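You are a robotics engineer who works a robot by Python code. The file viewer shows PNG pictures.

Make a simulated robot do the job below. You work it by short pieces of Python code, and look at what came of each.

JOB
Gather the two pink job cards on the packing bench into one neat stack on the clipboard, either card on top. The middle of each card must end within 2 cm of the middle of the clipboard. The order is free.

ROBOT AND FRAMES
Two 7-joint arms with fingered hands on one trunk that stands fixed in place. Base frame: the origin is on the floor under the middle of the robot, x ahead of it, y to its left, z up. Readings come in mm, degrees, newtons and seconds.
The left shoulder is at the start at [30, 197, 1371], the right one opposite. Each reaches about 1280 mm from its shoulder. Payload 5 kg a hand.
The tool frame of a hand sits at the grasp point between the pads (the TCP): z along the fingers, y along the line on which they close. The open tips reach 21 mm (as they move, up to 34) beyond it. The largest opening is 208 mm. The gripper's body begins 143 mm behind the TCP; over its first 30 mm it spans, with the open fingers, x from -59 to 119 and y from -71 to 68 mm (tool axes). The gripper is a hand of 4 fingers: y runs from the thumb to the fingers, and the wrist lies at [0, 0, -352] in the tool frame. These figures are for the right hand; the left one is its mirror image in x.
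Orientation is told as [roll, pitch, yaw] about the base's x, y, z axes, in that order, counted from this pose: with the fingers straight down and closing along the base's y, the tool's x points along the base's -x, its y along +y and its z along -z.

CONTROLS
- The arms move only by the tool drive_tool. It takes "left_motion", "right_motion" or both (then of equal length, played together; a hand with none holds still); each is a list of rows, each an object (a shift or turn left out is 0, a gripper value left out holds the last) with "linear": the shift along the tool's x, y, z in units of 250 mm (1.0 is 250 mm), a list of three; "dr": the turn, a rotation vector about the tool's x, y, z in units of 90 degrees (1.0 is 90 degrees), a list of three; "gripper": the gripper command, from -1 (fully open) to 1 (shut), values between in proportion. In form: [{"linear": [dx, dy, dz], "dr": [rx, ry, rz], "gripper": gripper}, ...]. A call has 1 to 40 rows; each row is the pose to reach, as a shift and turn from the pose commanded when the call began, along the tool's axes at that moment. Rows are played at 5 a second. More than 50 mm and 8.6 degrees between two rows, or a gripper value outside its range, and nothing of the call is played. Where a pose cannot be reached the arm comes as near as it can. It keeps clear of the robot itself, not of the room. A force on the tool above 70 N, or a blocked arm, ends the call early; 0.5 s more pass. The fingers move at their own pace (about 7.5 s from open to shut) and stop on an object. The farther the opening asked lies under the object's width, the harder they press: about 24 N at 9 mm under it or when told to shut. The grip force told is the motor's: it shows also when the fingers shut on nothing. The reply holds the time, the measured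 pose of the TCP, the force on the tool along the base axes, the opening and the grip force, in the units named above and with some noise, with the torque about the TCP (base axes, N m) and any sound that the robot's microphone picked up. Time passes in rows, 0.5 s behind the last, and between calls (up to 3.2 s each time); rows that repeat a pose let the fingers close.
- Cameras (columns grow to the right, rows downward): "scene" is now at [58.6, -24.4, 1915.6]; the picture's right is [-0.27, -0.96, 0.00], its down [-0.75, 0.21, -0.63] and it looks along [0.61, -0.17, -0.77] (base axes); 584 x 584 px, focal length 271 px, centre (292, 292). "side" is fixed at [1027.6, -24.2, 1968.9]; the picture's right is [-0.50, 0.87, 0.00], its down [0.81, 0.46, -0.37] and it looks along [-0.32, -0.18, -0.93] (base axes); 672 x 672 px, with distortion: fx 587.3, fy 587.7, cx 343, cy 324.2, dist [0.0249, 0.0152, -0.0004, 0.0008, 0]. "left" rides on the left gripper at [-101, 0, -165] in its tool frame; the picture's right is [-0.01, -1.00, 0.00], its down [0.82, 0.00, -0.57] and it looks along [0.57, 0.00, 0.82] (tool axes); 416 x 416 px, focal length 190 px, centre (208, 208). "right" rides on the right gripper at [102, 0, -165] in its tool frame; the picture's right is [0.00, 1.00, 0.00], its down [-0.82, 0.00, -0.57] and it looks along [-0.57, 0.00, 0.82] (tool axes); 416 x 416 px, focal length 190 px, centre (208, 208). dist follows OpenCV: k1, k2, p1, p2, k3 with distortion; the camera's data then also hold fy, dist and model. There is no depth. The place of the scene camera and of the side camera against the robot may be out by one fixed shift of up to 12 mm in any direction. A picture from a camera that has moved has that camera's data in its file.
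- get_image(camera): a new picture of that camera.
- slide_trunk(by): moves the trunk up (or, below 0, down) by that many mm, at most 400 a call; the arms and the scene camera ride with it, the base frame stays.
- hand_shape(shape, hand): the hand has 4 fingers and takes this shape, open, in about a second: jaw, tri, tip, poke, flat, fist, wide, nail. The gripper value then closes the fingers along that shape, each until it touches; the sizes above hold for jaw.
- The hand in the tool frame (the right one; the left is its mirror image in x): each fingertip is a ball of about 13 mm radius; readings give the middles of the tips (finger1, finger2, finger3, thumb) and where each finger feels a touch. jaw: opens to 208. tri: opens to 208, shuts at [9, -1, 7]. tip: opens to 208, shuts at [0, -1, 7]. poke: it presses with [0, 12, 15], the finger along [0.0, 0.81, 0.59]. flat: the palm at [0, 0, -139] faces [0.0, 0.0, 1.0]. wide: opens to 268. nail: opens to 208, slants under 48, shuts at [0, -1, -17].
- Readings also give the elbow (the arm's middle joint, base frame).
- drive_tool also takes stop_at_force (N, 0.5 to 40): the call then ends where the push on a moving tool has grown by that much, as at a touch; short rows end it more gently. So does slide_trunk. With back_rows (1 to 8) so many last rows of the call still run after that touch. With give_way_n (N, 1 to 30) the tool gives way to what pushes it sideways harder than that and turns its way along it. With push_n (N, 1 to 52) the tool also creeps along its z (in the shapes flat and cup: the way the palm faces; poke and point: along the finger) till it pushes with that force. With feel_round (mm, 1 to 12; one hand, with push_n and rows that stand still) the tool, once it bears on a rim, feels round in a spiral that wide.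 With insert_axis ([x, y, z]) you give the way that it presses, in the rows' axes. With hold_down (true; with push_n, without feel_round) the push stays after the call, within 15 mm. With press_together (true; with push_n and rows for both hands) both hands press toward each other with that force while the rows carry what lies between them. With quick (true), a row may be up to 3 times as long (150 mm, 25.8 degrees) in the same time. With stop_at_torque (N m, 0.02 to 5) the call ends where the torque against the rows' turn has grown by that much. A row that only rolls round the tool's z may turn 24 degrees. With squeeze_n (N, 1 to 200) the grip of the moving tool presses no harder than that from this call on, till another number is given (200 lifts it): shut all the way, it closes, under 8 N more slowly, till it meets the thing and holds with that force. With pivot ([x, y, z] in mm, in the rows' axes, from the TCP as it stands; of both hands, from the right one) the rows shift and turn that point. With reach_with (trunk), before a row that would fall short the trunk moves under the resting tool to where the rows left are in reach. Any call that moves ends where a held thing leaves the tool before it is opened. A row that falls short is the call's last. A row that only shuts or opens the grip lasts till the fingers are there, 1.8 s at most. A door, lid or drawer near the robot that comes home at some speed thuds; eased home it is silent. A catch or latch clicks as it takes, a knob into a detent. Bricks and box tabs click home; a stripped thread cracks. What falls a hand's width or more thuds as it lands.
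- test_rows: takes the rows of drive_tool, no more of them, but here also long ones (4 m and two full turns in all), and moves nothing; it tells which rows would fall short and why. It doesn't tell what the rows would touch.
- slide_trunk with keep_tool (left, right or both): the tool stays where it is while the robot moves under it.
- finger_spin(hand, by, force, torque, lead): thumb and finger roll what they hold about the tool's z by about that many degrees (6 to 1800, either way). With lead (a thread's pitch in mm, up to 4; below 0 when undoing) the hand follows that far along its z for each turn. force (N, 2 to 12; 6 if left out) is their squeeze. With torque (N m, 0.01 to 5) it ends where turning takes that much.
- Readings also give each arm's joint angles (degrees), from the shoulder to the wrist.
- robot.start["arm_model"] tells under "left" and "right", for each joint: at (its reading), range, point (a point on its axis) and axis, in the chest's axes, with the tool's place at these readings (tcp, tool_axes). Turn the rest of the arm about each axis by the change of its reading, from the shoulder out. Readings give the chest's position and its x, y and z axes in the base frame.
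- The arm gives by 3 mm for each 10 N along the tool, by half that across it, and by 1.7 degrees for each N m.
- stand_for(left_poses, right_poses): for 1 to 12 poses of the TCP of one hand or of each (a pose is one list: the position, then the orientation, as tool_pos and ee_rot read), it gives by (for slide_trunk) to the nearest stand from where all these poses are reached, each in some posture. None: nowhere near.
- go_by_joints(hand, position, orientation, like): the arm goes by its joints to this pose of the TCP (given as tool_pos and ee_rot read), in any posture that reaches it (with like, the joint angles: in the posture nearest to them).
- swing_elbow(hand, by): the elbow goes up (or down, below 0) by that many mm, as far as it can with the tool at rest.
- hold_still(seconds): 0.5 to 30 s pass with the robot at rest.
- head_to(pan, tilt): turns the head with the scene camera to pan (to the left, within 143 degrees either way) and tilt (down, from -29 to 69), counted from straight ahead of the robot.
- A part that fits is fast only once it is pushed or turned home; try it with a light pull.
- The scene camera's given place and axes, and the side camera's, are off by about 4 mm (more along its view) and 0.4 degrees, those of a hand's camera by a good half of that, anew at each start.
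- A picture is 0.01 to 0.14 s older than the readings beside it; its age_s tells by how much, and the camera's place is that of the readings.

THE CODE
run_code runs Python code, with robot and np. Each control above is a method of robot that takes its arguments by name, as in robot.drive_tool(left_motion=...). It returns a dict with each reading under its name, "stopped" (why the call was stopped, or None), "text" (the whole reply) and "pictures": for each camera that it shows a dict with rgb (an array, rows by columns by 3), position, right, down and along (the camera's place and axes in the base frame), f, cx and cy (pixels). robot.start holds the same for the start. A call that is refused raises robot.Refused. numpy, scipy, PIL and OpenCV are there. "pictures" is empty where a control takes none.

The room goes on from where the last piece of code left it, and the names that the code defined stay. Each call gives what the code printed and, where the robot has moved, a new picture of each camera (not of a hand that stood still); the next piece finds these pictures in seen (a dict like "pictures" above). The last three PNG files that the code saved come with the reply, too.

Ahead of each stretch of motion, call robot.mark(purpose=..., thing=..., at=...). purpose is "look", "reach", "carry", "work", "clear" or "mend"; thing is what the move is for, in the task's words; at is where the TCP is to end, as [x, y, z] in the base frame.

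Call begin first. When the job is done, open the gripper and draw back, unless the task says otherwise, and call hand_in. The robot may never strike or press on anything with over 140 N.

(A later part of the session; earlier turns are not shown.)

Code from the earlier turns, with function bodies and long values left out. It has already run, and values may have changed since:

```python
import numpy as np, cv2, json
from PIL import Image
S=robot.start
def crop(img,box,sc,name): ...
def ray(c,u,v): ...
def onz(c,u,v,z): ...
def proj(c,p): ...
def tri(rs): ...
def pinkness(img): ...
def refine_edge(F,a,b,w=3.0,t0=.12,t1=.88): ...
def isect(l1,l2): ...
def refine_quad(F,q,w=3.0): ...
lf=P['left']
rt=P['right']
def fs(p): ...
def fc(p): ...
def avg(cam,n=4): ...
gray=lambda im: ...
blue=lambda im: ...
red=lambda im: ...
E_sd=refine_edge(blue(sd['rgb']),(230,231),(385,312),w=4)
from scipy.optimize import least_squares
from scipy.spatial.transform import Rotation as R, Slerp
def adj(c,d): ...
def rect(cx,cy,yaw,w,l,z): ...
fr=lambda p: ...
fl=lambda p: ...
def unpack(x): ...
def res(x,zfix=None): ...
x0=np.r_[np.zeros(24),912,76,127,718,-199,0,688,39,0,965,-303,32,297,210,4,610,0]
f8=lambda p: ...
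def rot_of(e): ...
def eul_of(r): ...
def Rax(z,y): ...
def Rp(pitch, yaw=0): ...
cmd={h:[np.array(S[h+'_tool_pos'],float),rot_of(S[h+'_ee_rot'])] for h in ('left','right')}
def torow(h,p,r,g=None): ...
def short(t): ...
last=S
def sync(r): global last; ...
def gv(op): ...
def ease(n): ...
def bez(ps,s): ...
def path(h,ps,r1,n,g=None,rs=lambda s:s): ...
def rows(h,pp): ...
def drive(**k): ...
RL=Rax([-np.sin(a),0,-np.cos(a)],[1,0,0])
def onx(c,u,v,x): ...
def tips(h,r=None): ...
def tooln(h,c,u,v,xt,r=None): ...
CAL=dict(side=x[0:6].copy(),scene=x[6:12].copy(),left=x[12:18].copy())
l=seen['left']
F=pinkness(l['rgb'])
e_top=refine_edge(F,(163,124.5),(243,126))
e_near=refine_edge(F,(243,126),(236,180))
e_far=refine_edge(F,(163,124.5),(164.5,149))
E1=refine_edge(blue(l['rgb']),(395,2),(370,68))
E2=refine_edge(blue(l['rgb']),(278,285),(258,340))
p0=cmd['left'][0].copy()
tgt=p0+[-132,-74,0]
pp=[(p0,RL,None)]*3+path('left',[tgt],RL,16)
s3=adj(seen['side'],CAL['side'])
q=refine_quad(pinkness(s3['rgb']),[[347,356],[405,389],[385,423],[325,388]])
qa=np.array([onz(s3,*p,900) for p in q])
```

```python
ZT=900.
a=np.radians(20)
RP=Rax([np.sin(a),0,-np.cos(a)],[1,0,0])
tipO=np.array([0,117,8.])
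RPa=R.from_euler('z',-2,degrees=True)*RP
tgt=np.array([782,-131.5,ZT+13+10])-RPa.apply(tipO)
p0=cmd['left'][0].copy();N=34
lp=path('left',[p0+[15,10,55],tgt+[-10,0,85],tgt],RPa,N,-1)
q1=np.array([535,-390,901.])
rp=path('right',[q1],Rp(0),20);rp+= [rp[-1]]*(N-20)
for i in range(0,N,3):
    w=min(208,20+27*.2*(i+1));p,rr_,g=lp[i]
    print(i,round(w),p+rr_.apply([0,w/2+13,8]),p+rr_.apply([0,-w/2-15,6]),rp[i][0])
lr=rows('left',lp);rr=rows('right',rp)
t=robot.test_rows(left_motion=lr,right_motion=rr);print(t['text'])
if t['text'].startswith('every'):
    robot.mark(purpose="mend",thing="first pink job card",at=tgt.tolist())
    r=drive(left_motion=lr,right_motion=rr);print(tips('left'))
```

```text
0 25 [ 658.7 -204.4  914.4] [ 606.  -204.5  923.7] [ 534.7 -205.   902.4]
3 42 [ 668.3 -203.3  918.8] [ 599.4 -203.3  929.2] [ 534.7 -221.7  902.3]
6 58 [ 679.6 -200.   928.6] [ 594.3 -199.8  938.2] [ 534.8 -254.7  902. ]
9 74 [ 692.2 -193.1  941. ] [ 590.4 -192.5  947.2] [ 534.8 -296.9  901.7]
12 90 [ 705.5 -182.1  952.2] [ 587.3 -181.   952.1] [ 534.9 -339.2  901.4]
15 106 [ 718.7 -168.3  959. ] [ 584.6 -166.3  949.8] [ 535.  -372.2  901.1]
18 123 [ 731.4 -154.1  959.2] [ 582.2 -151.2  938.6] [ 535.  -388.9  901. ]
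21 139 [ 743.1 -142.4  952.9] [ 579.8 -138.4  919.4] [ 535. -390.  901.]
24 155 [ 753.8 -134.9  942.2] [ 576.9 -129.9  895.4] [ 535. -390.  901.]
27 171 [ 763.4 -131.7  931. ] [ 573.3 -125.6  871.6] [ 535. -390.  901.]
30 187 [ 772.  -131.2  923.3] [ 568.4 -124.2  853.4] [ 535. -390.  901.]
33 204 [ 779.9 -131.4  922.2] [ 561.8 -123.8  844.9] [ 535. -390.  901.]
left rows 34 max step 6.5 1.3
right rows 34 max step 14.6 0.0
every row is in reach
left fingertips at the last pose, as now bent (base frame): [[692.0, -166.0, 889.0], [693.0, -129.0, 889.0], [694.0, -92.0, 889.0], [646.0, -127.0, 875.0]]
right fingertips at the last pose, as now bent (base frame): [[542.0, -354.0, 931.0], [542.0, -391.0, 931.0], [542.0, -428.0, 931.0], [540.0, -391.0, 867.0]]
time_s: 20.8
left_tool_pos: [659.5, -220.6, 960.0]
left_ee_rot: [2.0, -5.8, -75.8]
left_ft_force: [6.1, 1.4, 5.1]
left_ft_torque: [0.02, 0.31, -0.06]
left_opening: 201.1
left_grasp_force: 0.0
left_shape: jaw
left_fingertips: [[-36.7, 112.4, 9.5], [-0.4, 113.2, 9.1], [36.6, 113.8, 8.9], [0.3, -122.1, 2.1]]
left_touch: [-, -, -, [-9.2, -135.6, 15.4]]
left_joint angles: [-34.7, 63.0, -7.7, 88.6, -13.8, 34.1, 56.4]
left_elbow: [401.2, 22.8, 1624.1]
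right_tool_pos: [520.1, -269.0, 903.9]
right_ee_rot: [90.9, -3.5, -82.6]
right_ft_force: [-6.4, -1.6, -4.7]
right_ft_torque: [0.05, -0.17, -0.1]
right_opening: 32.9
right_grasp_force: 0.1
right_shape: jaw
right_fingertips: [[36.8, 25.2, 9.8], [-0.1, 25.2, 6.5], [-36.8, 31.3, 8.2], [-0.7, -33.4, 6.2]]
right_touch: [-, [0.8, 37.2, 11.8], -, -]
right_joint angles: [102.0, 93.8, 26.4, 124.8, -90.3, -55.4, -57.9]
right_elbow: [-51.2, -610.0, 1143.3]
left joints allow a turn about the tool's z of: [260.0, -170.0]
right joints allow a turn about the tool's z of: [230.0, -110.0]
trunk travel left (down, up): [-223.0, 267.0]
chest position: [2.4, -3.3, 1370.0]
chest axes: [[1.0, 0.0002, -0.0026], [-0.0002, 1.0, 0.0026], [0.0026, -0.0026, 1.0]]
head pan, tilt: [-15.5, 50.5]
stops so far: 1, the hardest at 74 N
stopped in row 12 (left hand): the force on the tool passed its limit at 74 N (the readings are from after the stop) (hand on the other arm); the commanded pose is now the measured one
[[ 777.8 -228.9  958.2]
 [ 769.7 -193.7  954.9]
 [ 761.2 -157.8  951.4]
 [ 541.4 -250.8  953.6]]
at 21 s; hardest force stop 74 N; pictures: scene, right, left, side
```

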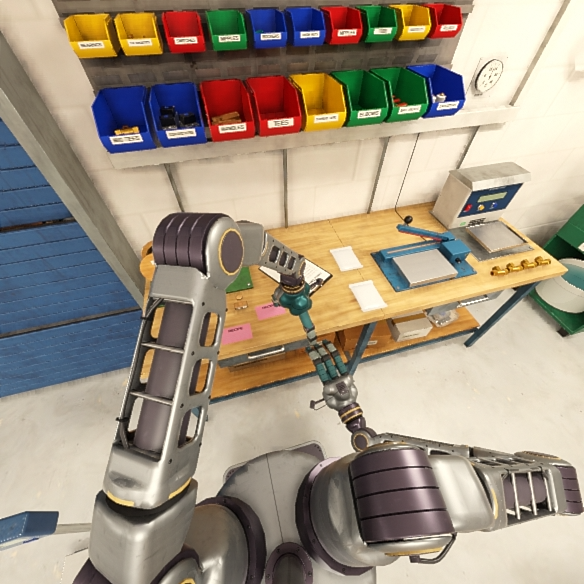

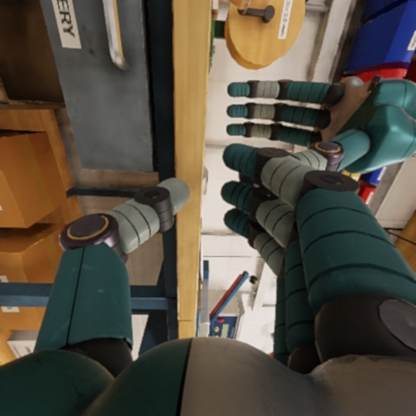

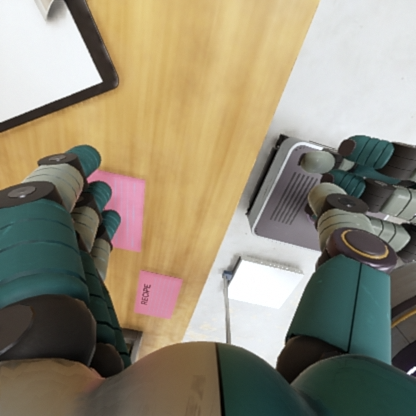

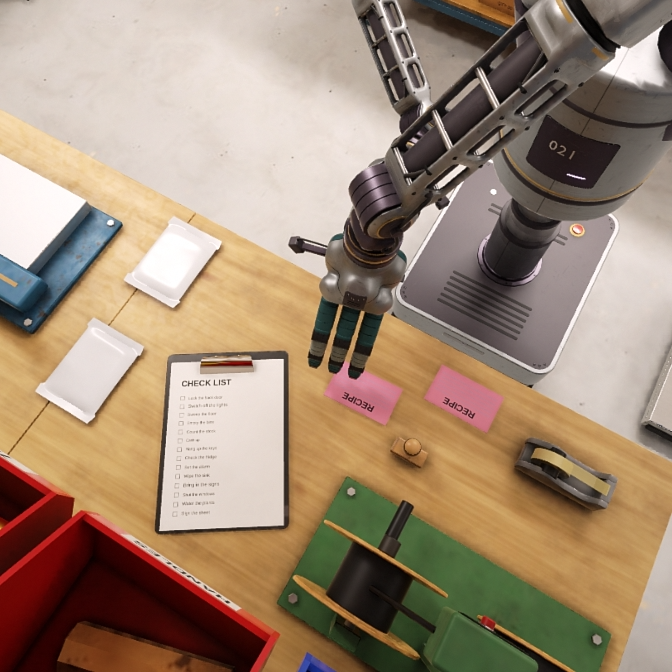

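```python
p0,r0=cmd['left']
tgt=p0+[25,8,32]
robot.mark(purpose="mend",thing="first pink job card",at=tgt.tolist())
r=drive(left_motion=rows('left',path('left',[tgt],r0,5)))
print(tips('left'),tips('right'))
```

```text
left rows 5 max step 12.8 0
time_s: 22.3
left_tool_pos: [682.5, -215.7, 988.5]
left_ee_rot: [1.0, -4.7, -79.9]
left_ft_force: [0.8, -0.5, 0.3]
left_ft_torque: [0.0, -0.02, -0.01]
left_opening: 202.3
left_grasp_force: 0.1
left_shape: jaw
left_fingertips: [[-36.7, 112.4, 9.5], [-0.4, 113.2, 9.1], [36.6, 113.8, 8.9], [-0.2, -117.5, 6.5]]
left_joint angles: [-32.5, 62.5, -5.7, 83.6, -14.4, 40.9, 51.0]
left_elbow: [407.9, 38.6, 1623.9]
right_tool_pos: [522.7, -269.5, 905.9]
right_ee_rot: [90.7, -2.3, -84.1]
right_ft_force: [0.1, 0.5, -0.2]
right_ft_torque: [-0.01, 0.0, 0.0]
right_opening: 35.5
right_grasp_force: 0.1
right_shape: jaw
right_fingertips: [[36.6, 31.7, 9.4], [0.4, 31.6, 7.2], [-36.8, 31.3, 8.2], [-0.7, -33.4, 6.2]]
right_joint angles: [102.5, 94.9, 26.8, 125.4, -88.6, -55.7, -59.0]
right_elbow: [-50.6, -608.9, 1139.2]
left joints allow a turn about the tool's z of: [250.0, -170.0]
trunk travel left (down, up): [-223.0, 267.0]
chest position: [2.6, -2.9, 1369.9]
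chest axes: [[1.0, 0.0, -0.0028], [0.0, 1.0, 0.0024], [0.0028, -0.0024, 1.0]]
head pan, tilt: [-15.4, 50.5]
stops so far: 1, the hardest at 74 N
[[ 799.8 -232.6  984. ]
 [ 794.3 -196.8  981.4]
 [ 788.4 -160.4  978.6]
 [ 567.1 -237.2  980. ]] [[ 527.8 -230.9  936.2]
 [ 529.3 -267.1  937.5]
 [ 534.1 -304.   938.7]
 [ 529.5 -270.8  872.6]]
at 22 s; pictures: scene, left, side
```

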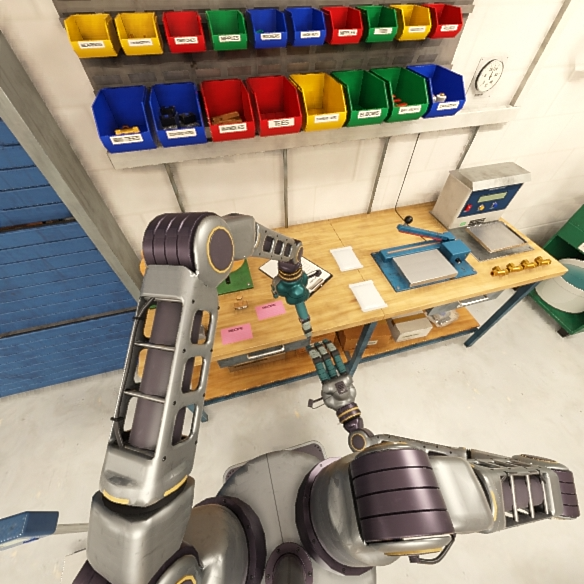

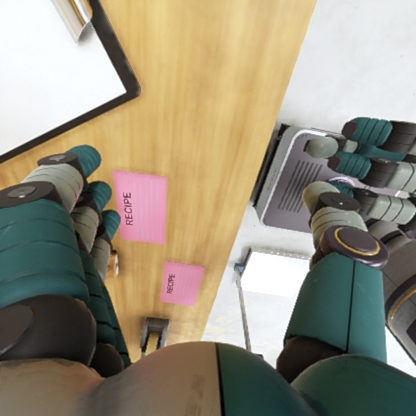

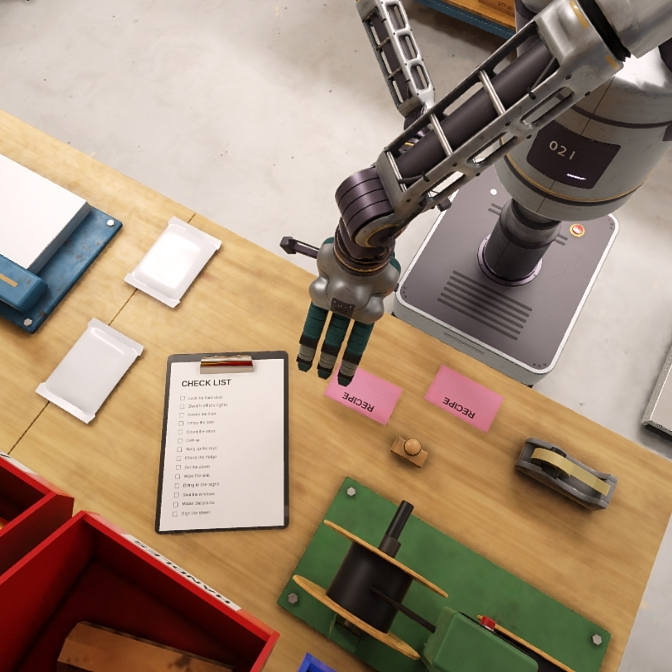

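```python
def spheres(h,p,r,w):
    k=(w-35)/173;ip=lambda a,b: np.array(a)+k*(np.array(b)-np.array(a))
    out=[]
    def chain(pts):
        for a,b in zip(pts[:-1],pts[1:]):
            for t in np.linspace(0,1,5): out.append(np.array(a)*(1-t)+np.array(b)*t)
    for xx in (-37,0,37):
        chain([(xx,w/2+13,8,14),(xx,*ip((53.6,-24.6),(112,-27.5)),17),(xx,*ip((66.5,-77),(92,-82)),20),(xx,45,-150,22)])
    chain([(0,-w/2-15,6,14),(0,*ip((-48,-26),(-118,-23)),17),(0,*ip((-78,-74),(-98,-77)),21),(0,-45,-150,28)])
    chain([(0,0,-180,80),(0,0,-260,55),(0,0,-352,55)])
    out.append(np.array([102 if h=='right' else -102,0,-165,30]))
    o=np.array(out);return p+r.apply(o[:,:3]),o[:,3]
def bench_d(c,rad):
    dx=np.maximum(610-c[:,0],0);dz=np.maximum(c[:,2]-ZT,0);return (np.hypot(dx,dz)-rad).min()
def check(lp=None,rp=None,wl=(208,),wr=(35,)):
    n=len(lp or rp);lp=lp or [(*cmd['left'],None)]*n;rp=rp or [(*cmd['right'],None)]*n
    hh=[];bl=[];br=[]
    for a,b in zip(lp,rp):
        A=[spheres('left',a[0],a[1],w) for w in wl];B=[spheres('right',b[0],b[1],w) for w in wr]
        hh.append(min((np.linalg.norm(x[0][:,None]-y[0][None],axis=2)-x[1][:,None]-y[1][None]).min() for x in A for y in B))
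        bl.append(min(bench_d(*x) for x in A));br.append(min(bench_d(*x) for x in B))
    print('hands',np.round(hh).astype(int),'\nleft-bench',np.round(bl).astype(int),'\nright-bench',np.round(br).astype(int))
s3=adj(seen['side'],CAL['side']);print([onz(s3,*p,900) for p in ((404,389),(386,423))])
tgt=np.array([782,-131.5,ZT+13+7])-RPa.apply(tipO)
p0=cmd['left'][0].copy();N=16
lp=path('left',[p0+[-8,70,0],tgt+[0,0,60],tgt],RPa,N,-1)
rp=path('right',[[520,-390,901.]],Rp(0),12);rp+= [rp[-1]]*(N-12)
check(lp,rp)
check([(tgt+np.array([-145,-72,-7])*s,RP,None) for s in np.linspace(0,1,5)],[rp[-1]]*5)
lr=rows('left',lp);rr=rows('right',rp)
print(robot.test_rows(left_motion=lr+[torow('left',tgt+[-145,-72,-7],RP)],right_motion=rr+rr[-1:])['text'])
```

```text
[array([727.9, -66.3, 900. ]), array([801. , -65.3, 900. ])]
hands [ 32  31  35  48  68  92 118 142 162 178 174 164 155 148 143 142] 
left-bench [66 67 68 69 68 62 55 48 42 39 34 25 17 11  7  6] 
right-bench [67 67 67 68 68 68 69 69 70 70 70 70 70 70 70 70]
hands [142 112  83  60  39] 
left-bench [ 6  4  2  1 -1] 
right-bench [70 70 70 70 70]
left rows 16 max step 13.2 2.2
right rows 16 max step 15.6 0.8
every row is in reach
left fingertips at the last pose, as now bent (base frame): [[633.0, -236.0, 911.0], [633.0, -199.0, 911.0], [633.0, -162.0, 911.0], [416.0, -199.0, 835.0]]
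right fingertips at the last pose, as now bent (base frame): [[528.0, -353.0, 931.0], [527.0, -390.0, 931.0], [527.0, -427.0, 931.0], [525.0, -390.0, 867.0]]
at 22 s; pictures: scene, side
```

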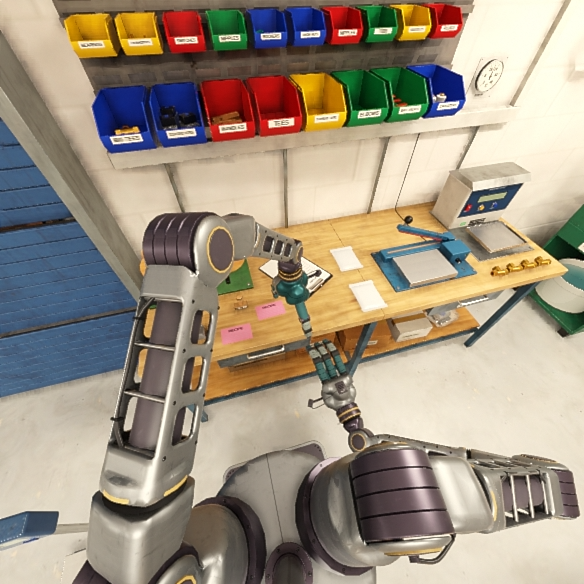

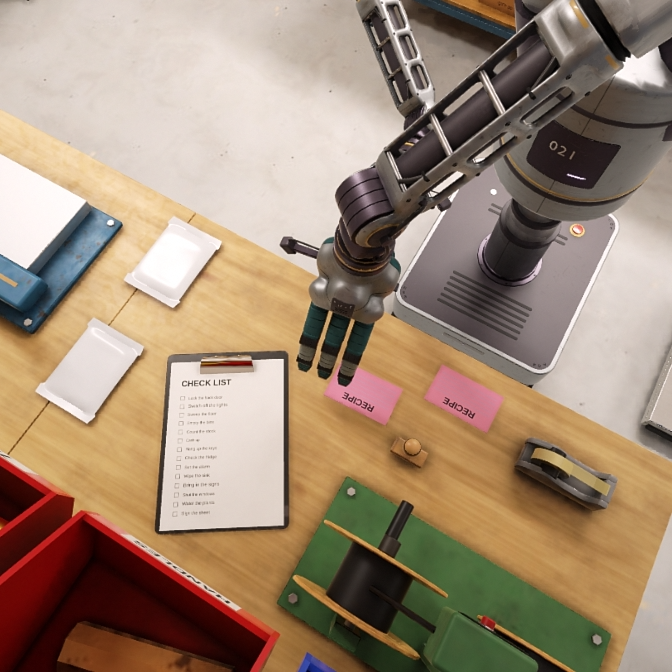

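```python
rp=path('right',[[520,-405,901.]],Rp(0),12);rp+= [rp[-1]]*(N-12)
robot.mark(purpose="mend",thing="first pink job card",at=tgt.tolist())
r=drive(left_motion=lr,right_motion=rows('right',rp));print(tips('left'))
```

```text
right rows 16 max step 17.5 0.8
time_s: 26.1
left_tool_pos: [667.9, -126.7, 888.7]
left_ee_rot: [19.9, -0.1, -92.0]
left_ft_force: [0.2, 0.0, 0.3]
left_ft_torque: [0.02, 0.03, 0.0]
left_opening: 207.4
left_grasp_force: 0.0
left_shape: jaw
left_fingertips: [[-37.8, 115.4, 9.2], [-0.5, 117.1, 8.8], [36.4, 116.9, 9.4], [0.9, -119.2, 5.8]]
left_joint angles: [-48.4, 68.1, -27.6, 106.2, -25.1, 3.5, 57.9]
left_elbow: [352.5, -64.1, 1614.5]
right_tool_pos: [518.7, -405.9, 900.4]
right_ee_rot: [90.0, 0.1, -90.0]
right_ft_force: [0.6, 0.6, -0.6]
right_ft_torque: [0.0, 0.01, -0.03]
right_opening: 35.5
right_grasp_force: 0.0
right_shape: jaw
right_fingertips: [[36.6, 31.7, 9.4], [0.4, 31.6, 7.2], [-36.8, 31.3, 8.2], [-0.7, -33.4, 6.2]]
right_joint angles: [105.3, 87.2, 30.2, 121.2, -88.7, -57.5, -44.8]
right_elbow: [-74.2, -634.5, 1194.1]
left joints allow a turn about the tool's z of: [280.0, -210.0]
right joints allow a turn about the tool's z of: [210.0, -130.0]
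trunk travel left (down, up): [-223.0, 267.0]
chest position: [3.4, -4.3, 1368.0]
chest axes: [[1.0, 0.0, -0.0024], [0.0, 1.0, 0.0028], [0.0024, -0.0028, 1.0]]
head pan, tilt: [-15.4, 50.5]
stops so far: 1, the hardest at 74 N
[[ 778.2 -168.3  919.4]
 [ 780.9 -131.1  920.3]
 [ 782.2  -94.2  919.6]
 [ 557.9 -122.   842.7]]
at 26 s; pictures: scene, right, left, side
```

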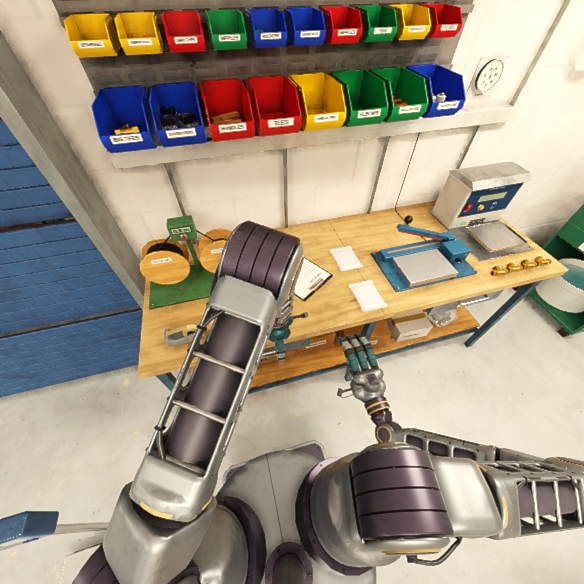

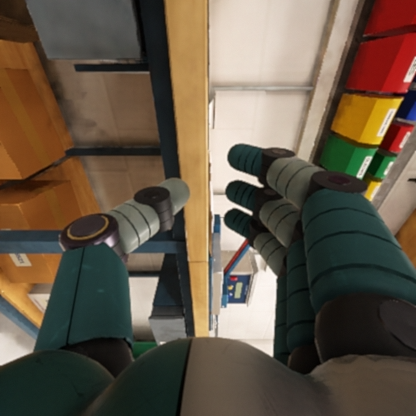

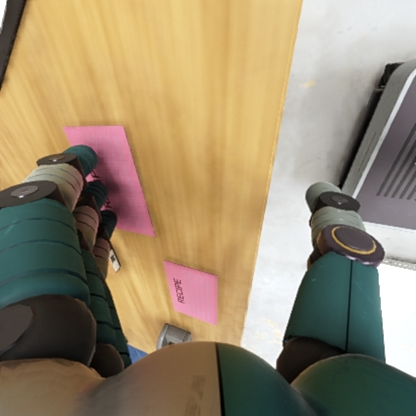

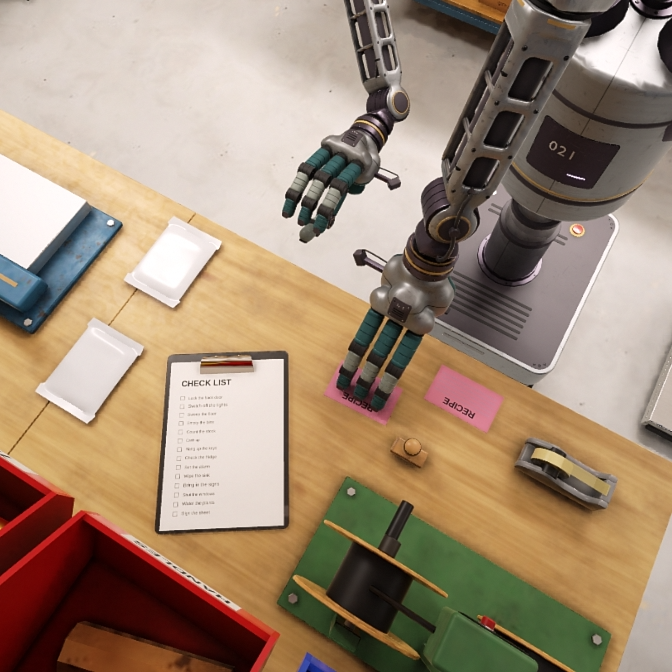

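```python
p0,r0=cmd['left']
tp=p0+r0.apply(tipO)+[-110,-72,0]
tgt=tp-RP.apply(tipO)
pp=[(p0,r0,None)]*4+path('left',[tgt],RP,14)
robot.mark(purpose="work",thing="first pink job card",at=(tgt-[0,0,7]).tolist())
r=drive(left_motion=rows('left',pp),push_n=5)
print(tips('left'))
```

```text
left rows 18 max step 14.9 0.2
time_s: 30.2
left_tool_pos: [570.7, -203.3, 876.5]
left_ee_rot: [23.2, 0.0, -89.5]
left_ft_force: [3.6, 3.3, 15.0]
left_ft_torque: [-0.02, -1.6, 0.28]
left_opening: 207.6
left_grasp_force: 0.0
left_shape: jaw
left_fingertips: [[-37.8, 115.4, 9.2], [0.5, 116.3, 8.9], [37.3, 115.8, 9.2], [0.9, -119.2, 5.8]]
left_touch: [[-37.2, 111.7, 18.0], [-0.1, 112.2, 18.6], [36.9, 111.8, 18.3], -]
left_joint angles: [-66.9, 74.8, -31.5, 111.7, -14.3, -0.8, 67.5]
left_elbow: [234.3, -169.2, 1600.9]
right_tool_pos: [518.4, -405.8, 900.5]
right_ee_rot: [90.0, 0.1, -90.0]
right_ft_force: [-0.4, -0.1, 0.2]
right_ft_torque: [0.03, 0.01, 0.02]
right_opening: 35.5
right_grasp_force: 0.1
right_shape: jaw
right_fingertips: [[36.6, 31.7, 9.4], [0.4, 31.6, 7.2], [-36.8, 31.3, 8.2], [-0.7, -33.4, 6.2]]
right_joint angles: [105.2, 87.2, 30.2, 121.2, -88.6, -57.4, -44.9]
right_elbow: [-74.2, -634.5, 1194.1]
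left joints allow a turn about the tool's z of: [300.0, -200.0]
trunk travel left (down, up): [-223.0, 267.0]
chest position: [1.3, -4.1, 1368.3]
chest axes: [[1.0, 0.0, -0.0014], [0.0, 1.0, 0.0029], [0.0014, -0.0029, 1.0]]
head pan, tilt: [-15.4, 50.5]
stops so far: 1, the hardest at 74 N
[[ 680.7 -240.1  913.5]
 [ 681.1 -201.8  914.1]
 [ 680.4 -165.   913.7]
 [ 463.4 -203.3  824.2]]
at 30 s; pictures: scene, left, side
```

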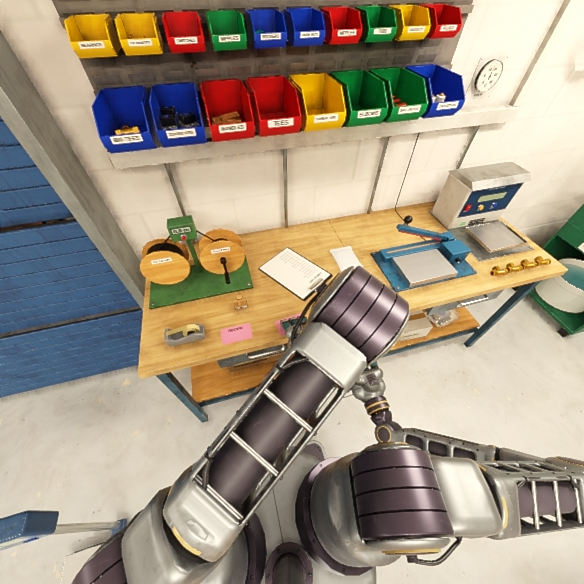

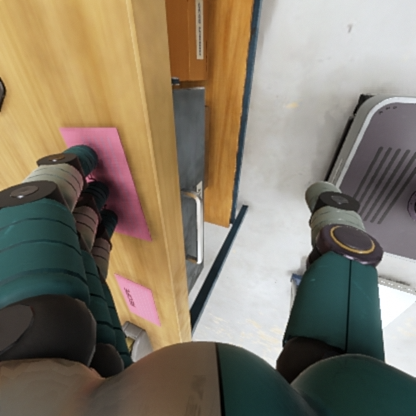

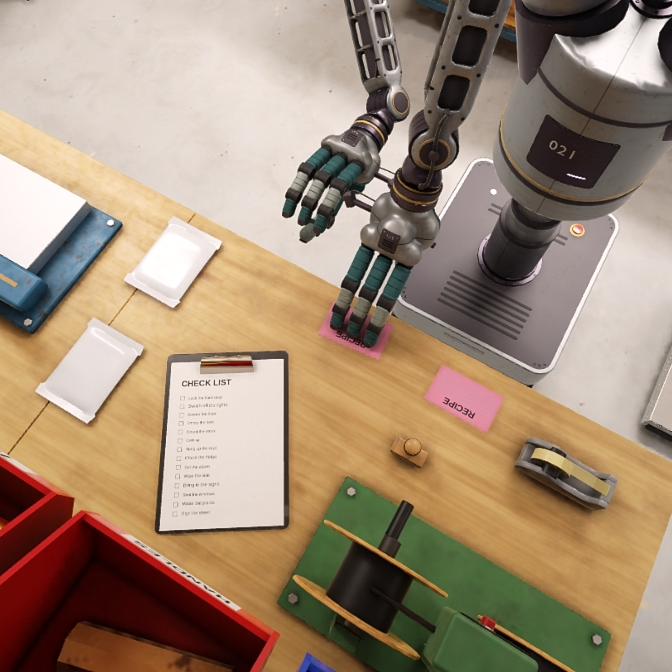

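```python
sol=least_squares(res,x0,kwargs=dict(zfix=900));x=sol.x;cs,zt,G=unpack(x);print(x[24:])
CAL=dict(side=x[0:6].copy(),scene=x[6:12].copy())
l=seen['left'];s3=adj(seen['side'],CAL['side'])
crop(l['rgb'],(30,60,230,340),4,'a.png');crop(s3['rgb'],(290,250,430,380),7,'b.png')
F=pinkness(l['rgb'])
e_top=refine_edge(F,(59,127),(118,127));e_near=refine_edge(F,(118,127),(150,240));e_bot=refine_edge(F,(118,231),(150,240))
print([onz(l,*p,900.5) for p in (isect(e_top,e_near),isect(e_bot,e_near),(59,127))])
F=pinkness(s3['rgb'])
e_l=refine_edge(F,(394,331),(378.5,358));e_f=refine_edge(F,(319,328),(378,358),w=1.5)
print(onz(s3,*isect(e_l,e_f),900.5),onz(s3,*(e_f[0]-e_f[1]*30),900.5))
print('edge',[onz(s3,*(E_sd[0]+E_sd[1]*t),899) for t in (-40,40,80)])
```

```text
[ 900.2   77.3  129.   719.5 -203.6   -0.1  689.    38.4   -0.2  973.7
 -303.6   31.9  300.5  213.2    1.4  609.7    4.3]
[array([ 644.5, -267.4,  900.5]), array([ 633.5, -136.2,  900.5]), array([ 722. , -260.4,  900.5])]
[ 703.2 -134.2  900.5] [ 699.3 -259.6  900.5]
edge [array([ 607.8, -434.1,  899. ]), array([ 608.5, -266.3,  899. ]), array([ 608.9, -185.6,  899. ])]
at 30 s; pictures: a.png, b.png
```

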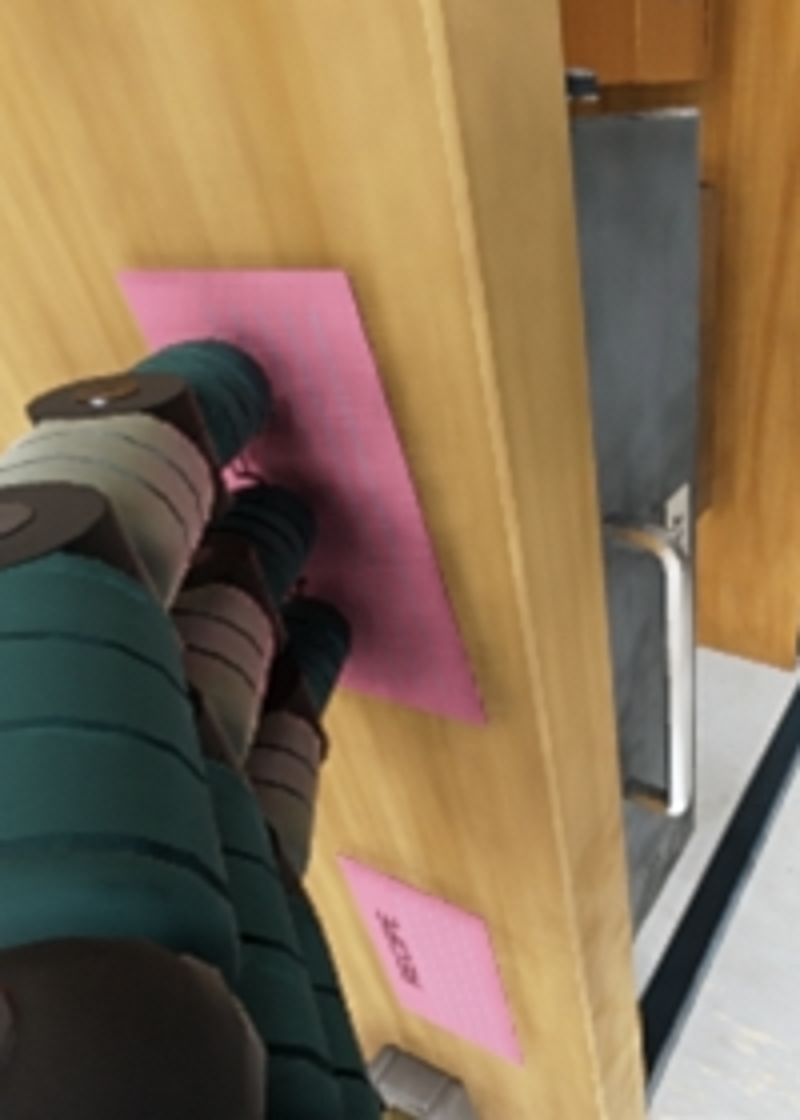

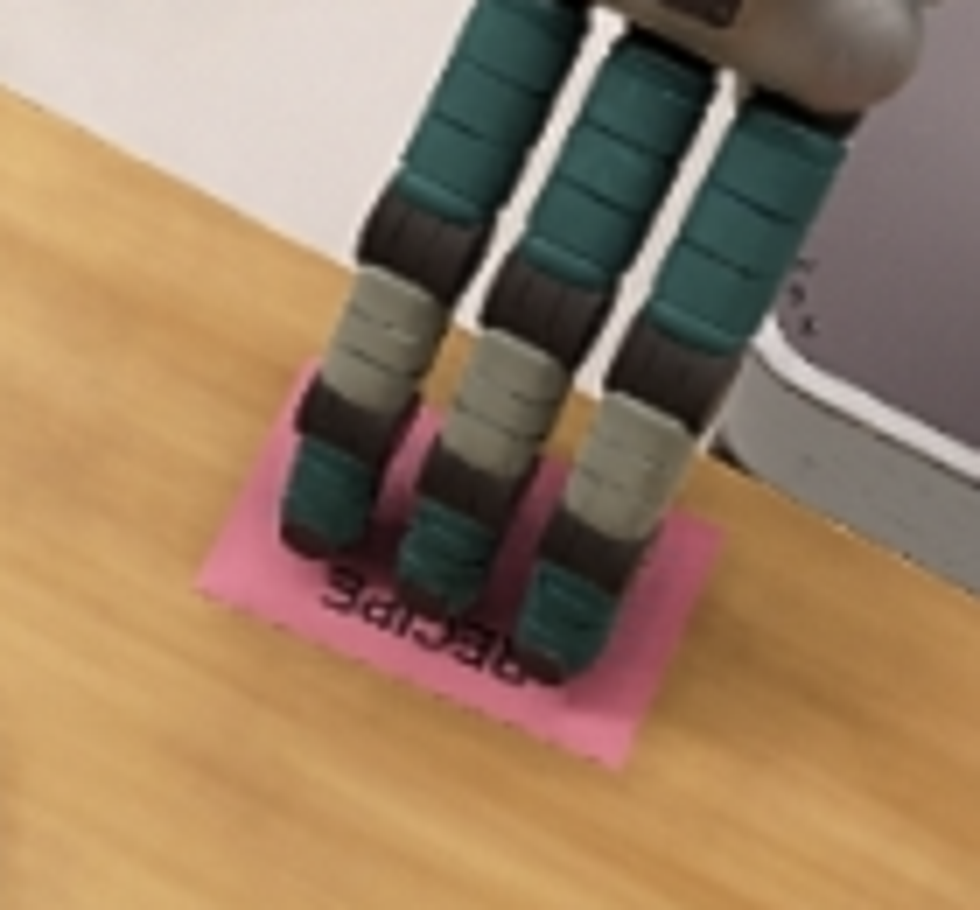

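```python
f7=lambda p: np.array(p)/7+[290,250]
qa=np.array([onz(s3,*p,900.5) for p in f7([[309,357],[728,527],[622,772],[193,587]])]);print(qa,qa.mean(0))
f4=lambda p: np.array(p)/4+[30,60]
print('edge l',[onz(l,*p,899) for p in f4([[478,300],[545,700]])])
print(tips('left'))
p0,r0=cmd['left']
print(robot.test_rows(left_motion=[torow('left',p0+[-60,0,0],R.from_euler('z',-5,degrees=True)*r0)])['text'])
check([(p0+np.array([-60,10,0])*s,R.from_euler('z',-5*s,degrees=True)*r0,None) for s in np.linspace(0,1,5)])
```

```text
[[ 638.4 -269.3  900.5]
 [ 625.2 -142.1  900.5]
 [ 702.7 -133.7  900.5]
 [ 714.4 -262.6  900.5]] [ 670.2 -201.9  900.5]
edge l [array([ 613.1, -264. ,  899. ]), array([ 612.1, -154.9,  899. ])]
[[ 680.7 -240.1  913.5]
 [ 681.1 -201.8  914.1]
 [ 680.4 -165.   913.7]
 [ 463.4 -203.3  824.2]]
every row is in reach
left fingertips at the last pose, as now bent (base frame): [[615.0, -249.0, 902.0], [618.0, -212.0, 901.0], [621.0, -175.0, 901.0], [397.0, -192.0, 824.0]]
hands [50 49 48 48 50] 
left-bench [1 1 1 1 1] 
right-bench [72 72 72 72 72]
at 30 s; pictures: scene, side
```

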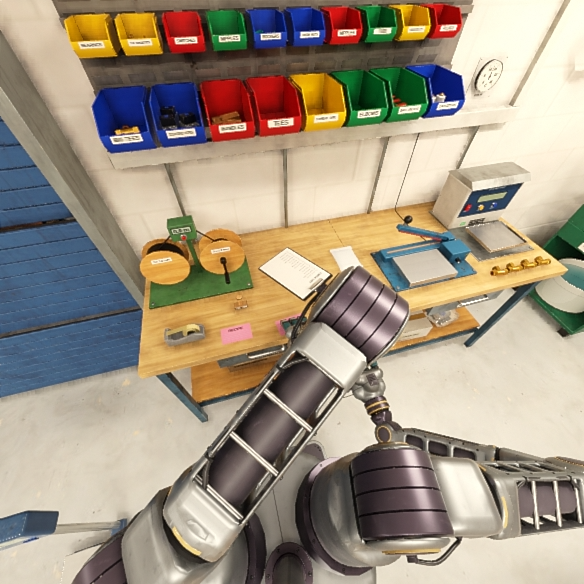

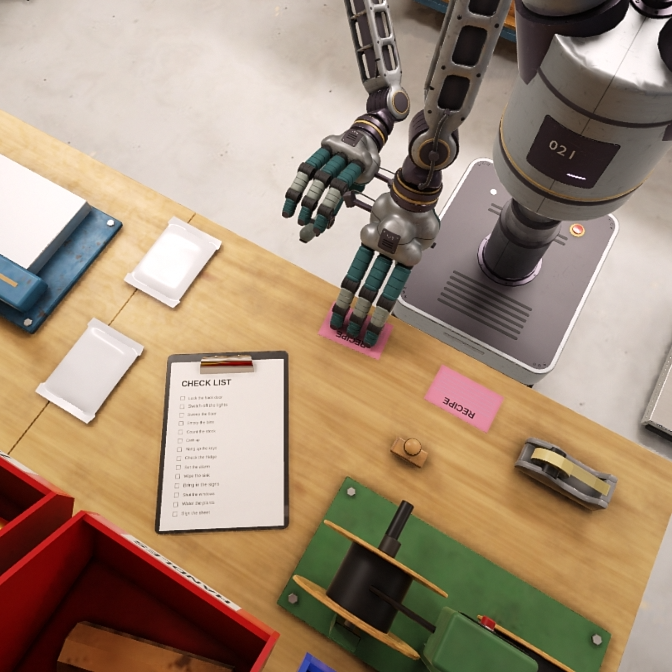

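```python
p0=cmd['left'][0];cmd['left'][1]=RP
tgt=p0+[-54,0,1.5]
robot.mark(purpose="work",thing="first pink job card",at=tgt.tolist())
r=drive(left_motion=rows('left',path('left',[tgt],RP,10)))
print(tips('left'))
```

```text
left rows 10 max step 8.3 0
time_s: 32.5
left_tool_pos: [515.4, -204.6, 875.3]
left_ee_rot: [22.9, 0.0, -90.1]
left_ft_force: [3.9, -0.8, 13.3]
left_ft_torque: [0.04, -1.34, 0.01]
left_opening: 207.6
left_grasp_force: 0.0
left_shape: jaw
left_fingertips: [[-37.1, 117.2, 8.3], [-0.6, 116.6, 7.7], [37.6, 116.9, 8.7], [0.9, -119.2, 5.8]]
left_touch: [[-36.6, 112.9, 17.8], [-1.1, 113.6, 17.8], [37.1, 113.2, 18.2], -]
left_joint angles: [-72.3, 74.7, -31.2, 117.2, -11.3, -3.6, 68.8]
left_elbow: [191.7, -189.1, 1606.6]
right_tool_pos: [518.5, -405.8, 900.5]
right_ee_rot: [90.0, 0.1, -90.0]
right_ft_force: [-0.4, 0.7, -0.6]
right_ft_torque: [-0.03, 0.02, -0.03]
right_opening: 35.5
right_grasp_force: 0.0
right_shape: jaw
right_fingertips: [[36.6, 31.7, 9.4], [0.4, 31.6, 7.2], [-36.8, 31.3, 8.2], [-0.7, -33.4, 6.2]]
right_joint angles: [105.2, 87.2, 30.2, 121.2, -88.6, -57.4, -44.9]
right_elbow: [-74.2, -634.5, 1194.1]
left joints allow a turn about the tool's z of: [200.0, -210.0]
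trunk travel left (down, up): [-223.0, 267.0]
chest position: [1.2, -4.3, 1368.2]
chest axes: [[1.0, 0.0, -0.0013], [0.0, 1.0, 0.0031], [0.0013, -0.0031, 1.0]]
head pan, tilt: [-15.4, 50.5]
stops so far: 1, the hardest at 74 N
[[ 626.5 -241.9  913.3]
 [ 625.8 -205.4  913.6]
 [ 626.5 -167.2  912.8]
 [ 407.9 -203.5  823.6]]
at 33 s; pictures: scene, left, side
```

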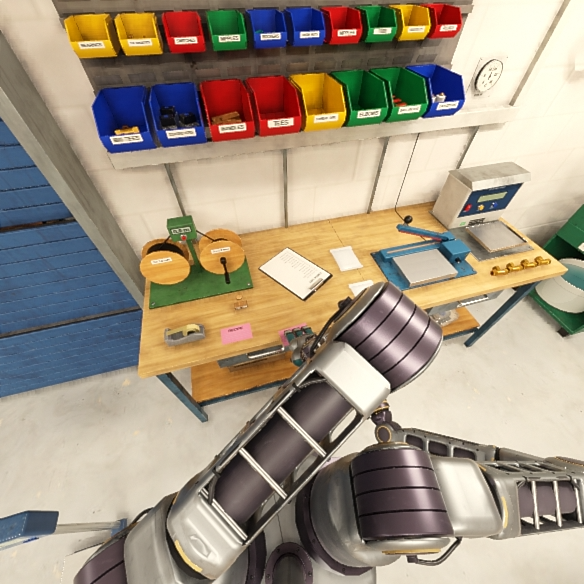

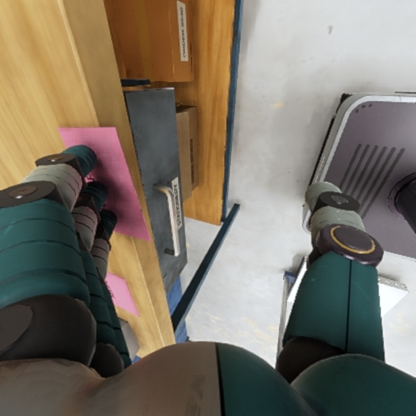

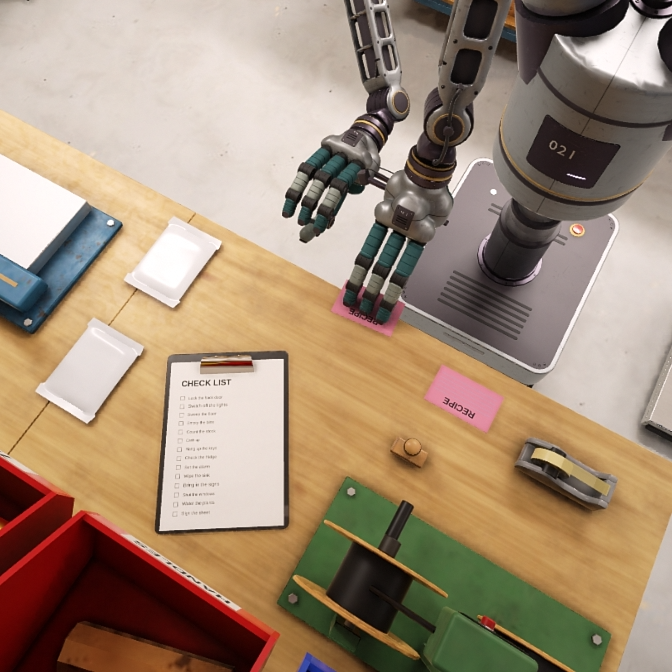

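```python
l=seen['left'];s3=adj(seen['side'],CAL['side'])
crop(l['rgb'],(30,60,230,340),4,'a.png');crop(s3['rgb'],(300,240,440,370),7,'b.png')
```

```text
at 33 s; pictures: a.png, b.png
```

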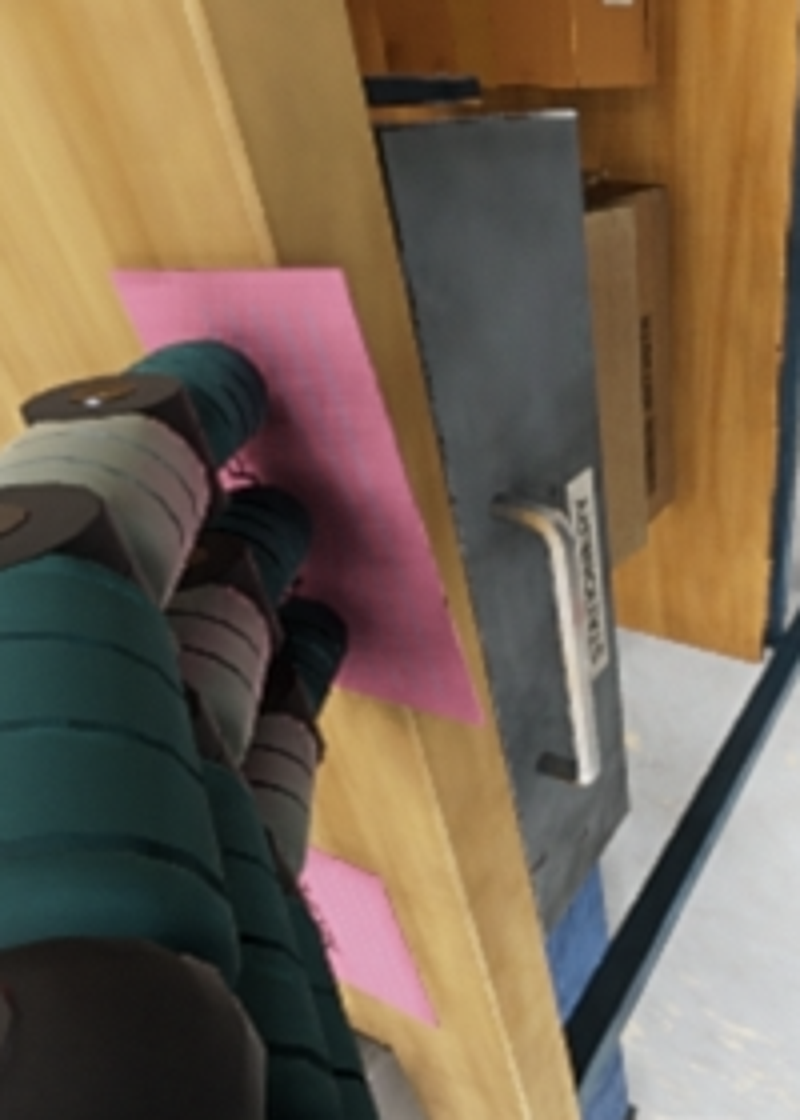

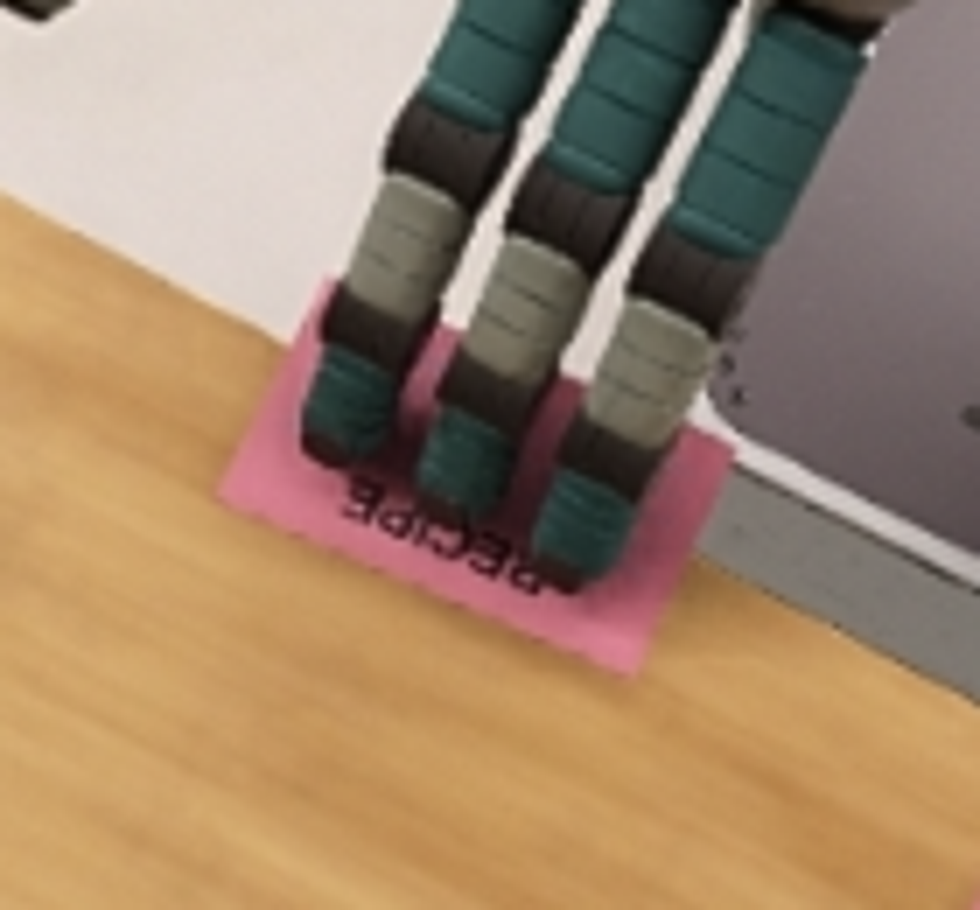

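```python
p0=cmd['left'][0].copy();cmd['left'][1]=RP
defl=np.array([6.,0,4.5])     # measured minus commanded TCP under the press
hov=np.array([709,38,ZT+13+14])-RP.apply(tipO)
lp=[(p0+d,RP,None) for d in ([1.5,0,2],[4,0,6],[7.5,0,12],[11,0,21])]
a0=lp[-1][0];tgt=hov+defl
for s in np.sin(np.pi/2*np.arange(1,15)/14): lp.append((bez([a0,a0+[8,5,35],tgt+[0,-40,40],tgt],s),RP,None))
check(lp);lr=rows('left',lp)
t=robot.test_rows(left_motion=lr);print(t['text'])
if t['text'].startswith('every'):
    robot.mark(purpose="reach",thing="second pink job card",at=hov.tolist())
    r=drive(left_motion=lr);print(tips('left'))
```

```text
hands [ 42  46  51  59  73  93 118 146 174 200 224 242 256 266 272 276 278 278] 
left-bench [-4  0  6 15 25 34 40 43 44 43 41 37 33 28 24 20 18 18] 
right-bench [72 72 72 72 72 72 72 72 72 72 72 72 72 72 72 72 72 72]
left rows 18 max step 33.8 0
every row is in reach
left fingertips at the last pose, as now bent (base frame): [[712.0, 3.0, 925.0], [712.0, 40.0, 925.0], [712.0, 77.0, 926.0], [490.0, 40.0, 846.0]]
time_s: 36.3
left_tool_pos: [600.6, 39.7, 892.7]
left_ee_rot: [20.0, 0.1, -90.2]
left_ft_force: [0.7, -0.1, 0.1]
left_ft_torque: [0.03, 0.02, -0.03]
left_opening: 207.5
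left_grasp_force: 0.1
left_shape: jaw
left_fingertips: [[-37.1, 117.2, 8.3], [0.3, 116.6, 9.3], [36.6, 116.6, 8.9], [1.2, -120.2, 6.4]]
left_joint angles: [-47.3, 63.6, -38.2, 126.3, -28.2, -14.6, 54.8]
left_elbow: [350.5, -30.6, 1642.4]
right_tool_pos: [518.7, -406.4, 900.3]
right_ee_rot: [90.0, 0.1, -90.0]
right_ft_force: [-0.3, -0.3, 0.3]
right_ft_torque: [0.02, 0.0, -0.02]
right_opening: 35.5
right_grasp_force: 0.0
right_shape: jaw
right_fingertips: [[36.6, 31.7, 9.4], [0.4, 31.6, 7.2], [-36.8, 31.3, 8.2], [-0.7, -33.4, 6.2]]
right_joint angles: [105.2, 87.1, 30.2, 121.1, -88.7, -57.5, -44.7]
right_elbow: [-74.4, -634.1, 1200.7]
left joints allow a turn about the tool's z of: [170.0, -290.0]
trunk travel left (down, up): [-223.0, 267.0]
chest position: [2.4, -2.6, 1367.2]
chest axes: [[1.0, 0.0, -0.0023], [0.0, 1.0, 0.0024], [0.0023, -0.0024, 1.0]]
head pan, tilt: [-15.4, 50.5]
stops so far: 1, the hardest at 74 N
[[713.4   2.1 924.9]
 [713.3  39.6 923.8]
 [713.3  75.9 924.3]
 [489.8  41.4 845.6]]
at 36 s; pictures: scene, left, side
```

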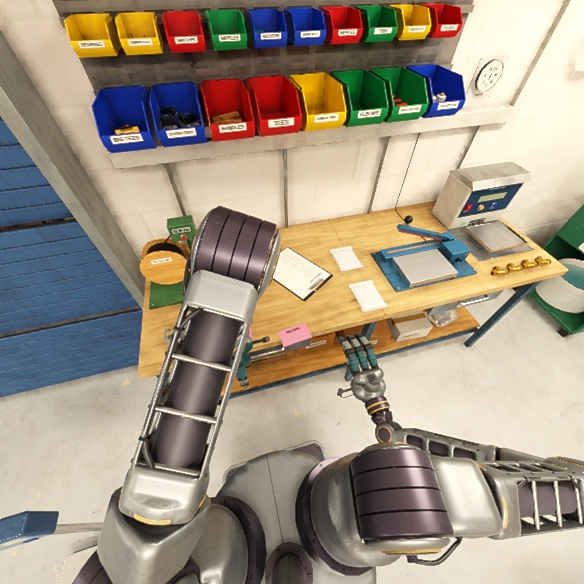

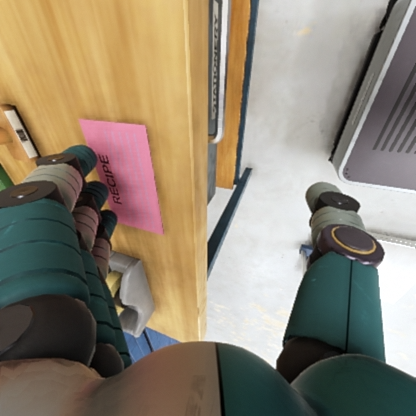

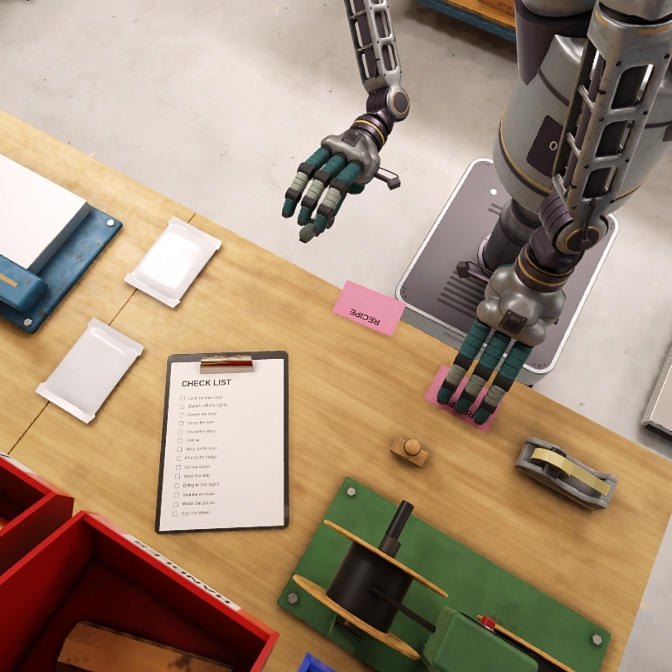

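```python
def card_fit(c,q,z):
    q=refine_quad(pinkness(c['rgb']),q);P3=np.array([onz(c,*p,z) for p in q])
    v=(P3[1]-P3[0])+(P3[2]-P3[3]);yaw=np.degrees(np.arctan2(-v[0],v[1]))
    return P3,P3.mean(0),yaw,q
s3=adj(seen['side'],CAL['side']);c3=adj(seen['scene'],CAL['scene'])
print(card_fit(s3,[[347,279],[405.5,304],[391,337],[331,311]],900.5))
print(card_fit(c3,[[313,337],[283,347],[278,332],[306,322]],900.5))
l=seen['left'];print('B left',[onz(l,*p,900.5) for p in ((145.5,124.5),(163.5,234),(78.5,117.5))])
im=cv2.resize(s3['rgb'][130:450,270:530],None,fx=4,fy=4,interpolation=cv2.INTER_CUBIC)
for h in ('left','right'):
    for p in tips(h):
        u=(proj(s3,p)-[270,130])*4;rad=13*587/((p-s3['position'])@s3['along'])*4
        cv2.circle(im,tuple(np.round(u).astype(int)),int(rad),(255,255,0),1)
Image.fromarray(im).save('a.png')
RG=Rp(0,5);grip=np.array([587,-205.5,902.5]);pre=grip+RG.apply([0,0,-14])
rp=path('right',[[515,-290,901],pre+RG.apply([0,0,-70]),pre],RG,14)
check(None,rp);rr=rows('right',rp)
print(robot.test_rows(right_motion=rr)['text'])
```

```text
(array([[ 585.7, -269.8,  900.5],
       [ 572.4, -140.5,  900.5],
       [ 650.1, -134.9,  900.5],
       [ 661.7, -262.5,  900.5]]), array([ 617.5, -201.9,  900.5]), np.float64(5.533035124343039), array([[347.1, 280. ],
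       [407.3, 304. ],
       [391.3, 337.4],
       [331.2, 312. ]]))
(array([[ 581.3, -271.6,  900.5],
       [ 568.7, -138.1,  900.5],
       [ 651.5, -135.4,  900.5],
       [ 663.1, -262.3,  900.5]]), array([ 616.2, -201.8,  900.5]), np.float64(5.331297962969749), array([[313.2, 337.8],
       [283.4, 348.1],
       [278. , 331.5],
       [305.3, 322.6]]))
B left [array([654.3, -26.9, 900.5]), array([655.9, 101.1, 900.5]), array([731. , -27.9, 900.5])]
hands [274 262 244 221 197 173 151 132 117 107 100  96  95  94] 
left-bench [11 11 11 11 11 11 11 11 11 11 11 11 11 11] 
right-bench [71 72 73 74 74 74 72 67 59 48 37 27 20 17]
right rows 14 max step 27.4 0.6
every row is in reach
right fingertips at the last pose, as now bent (base frame): [[580.0, -168.0, 933.0], [582.0, -205.0, 933.0], [585.0, -242.0, 933.0], [580.0, -205.0, 869.0]]
at 36 s; pictures: scene, side, a.png
```

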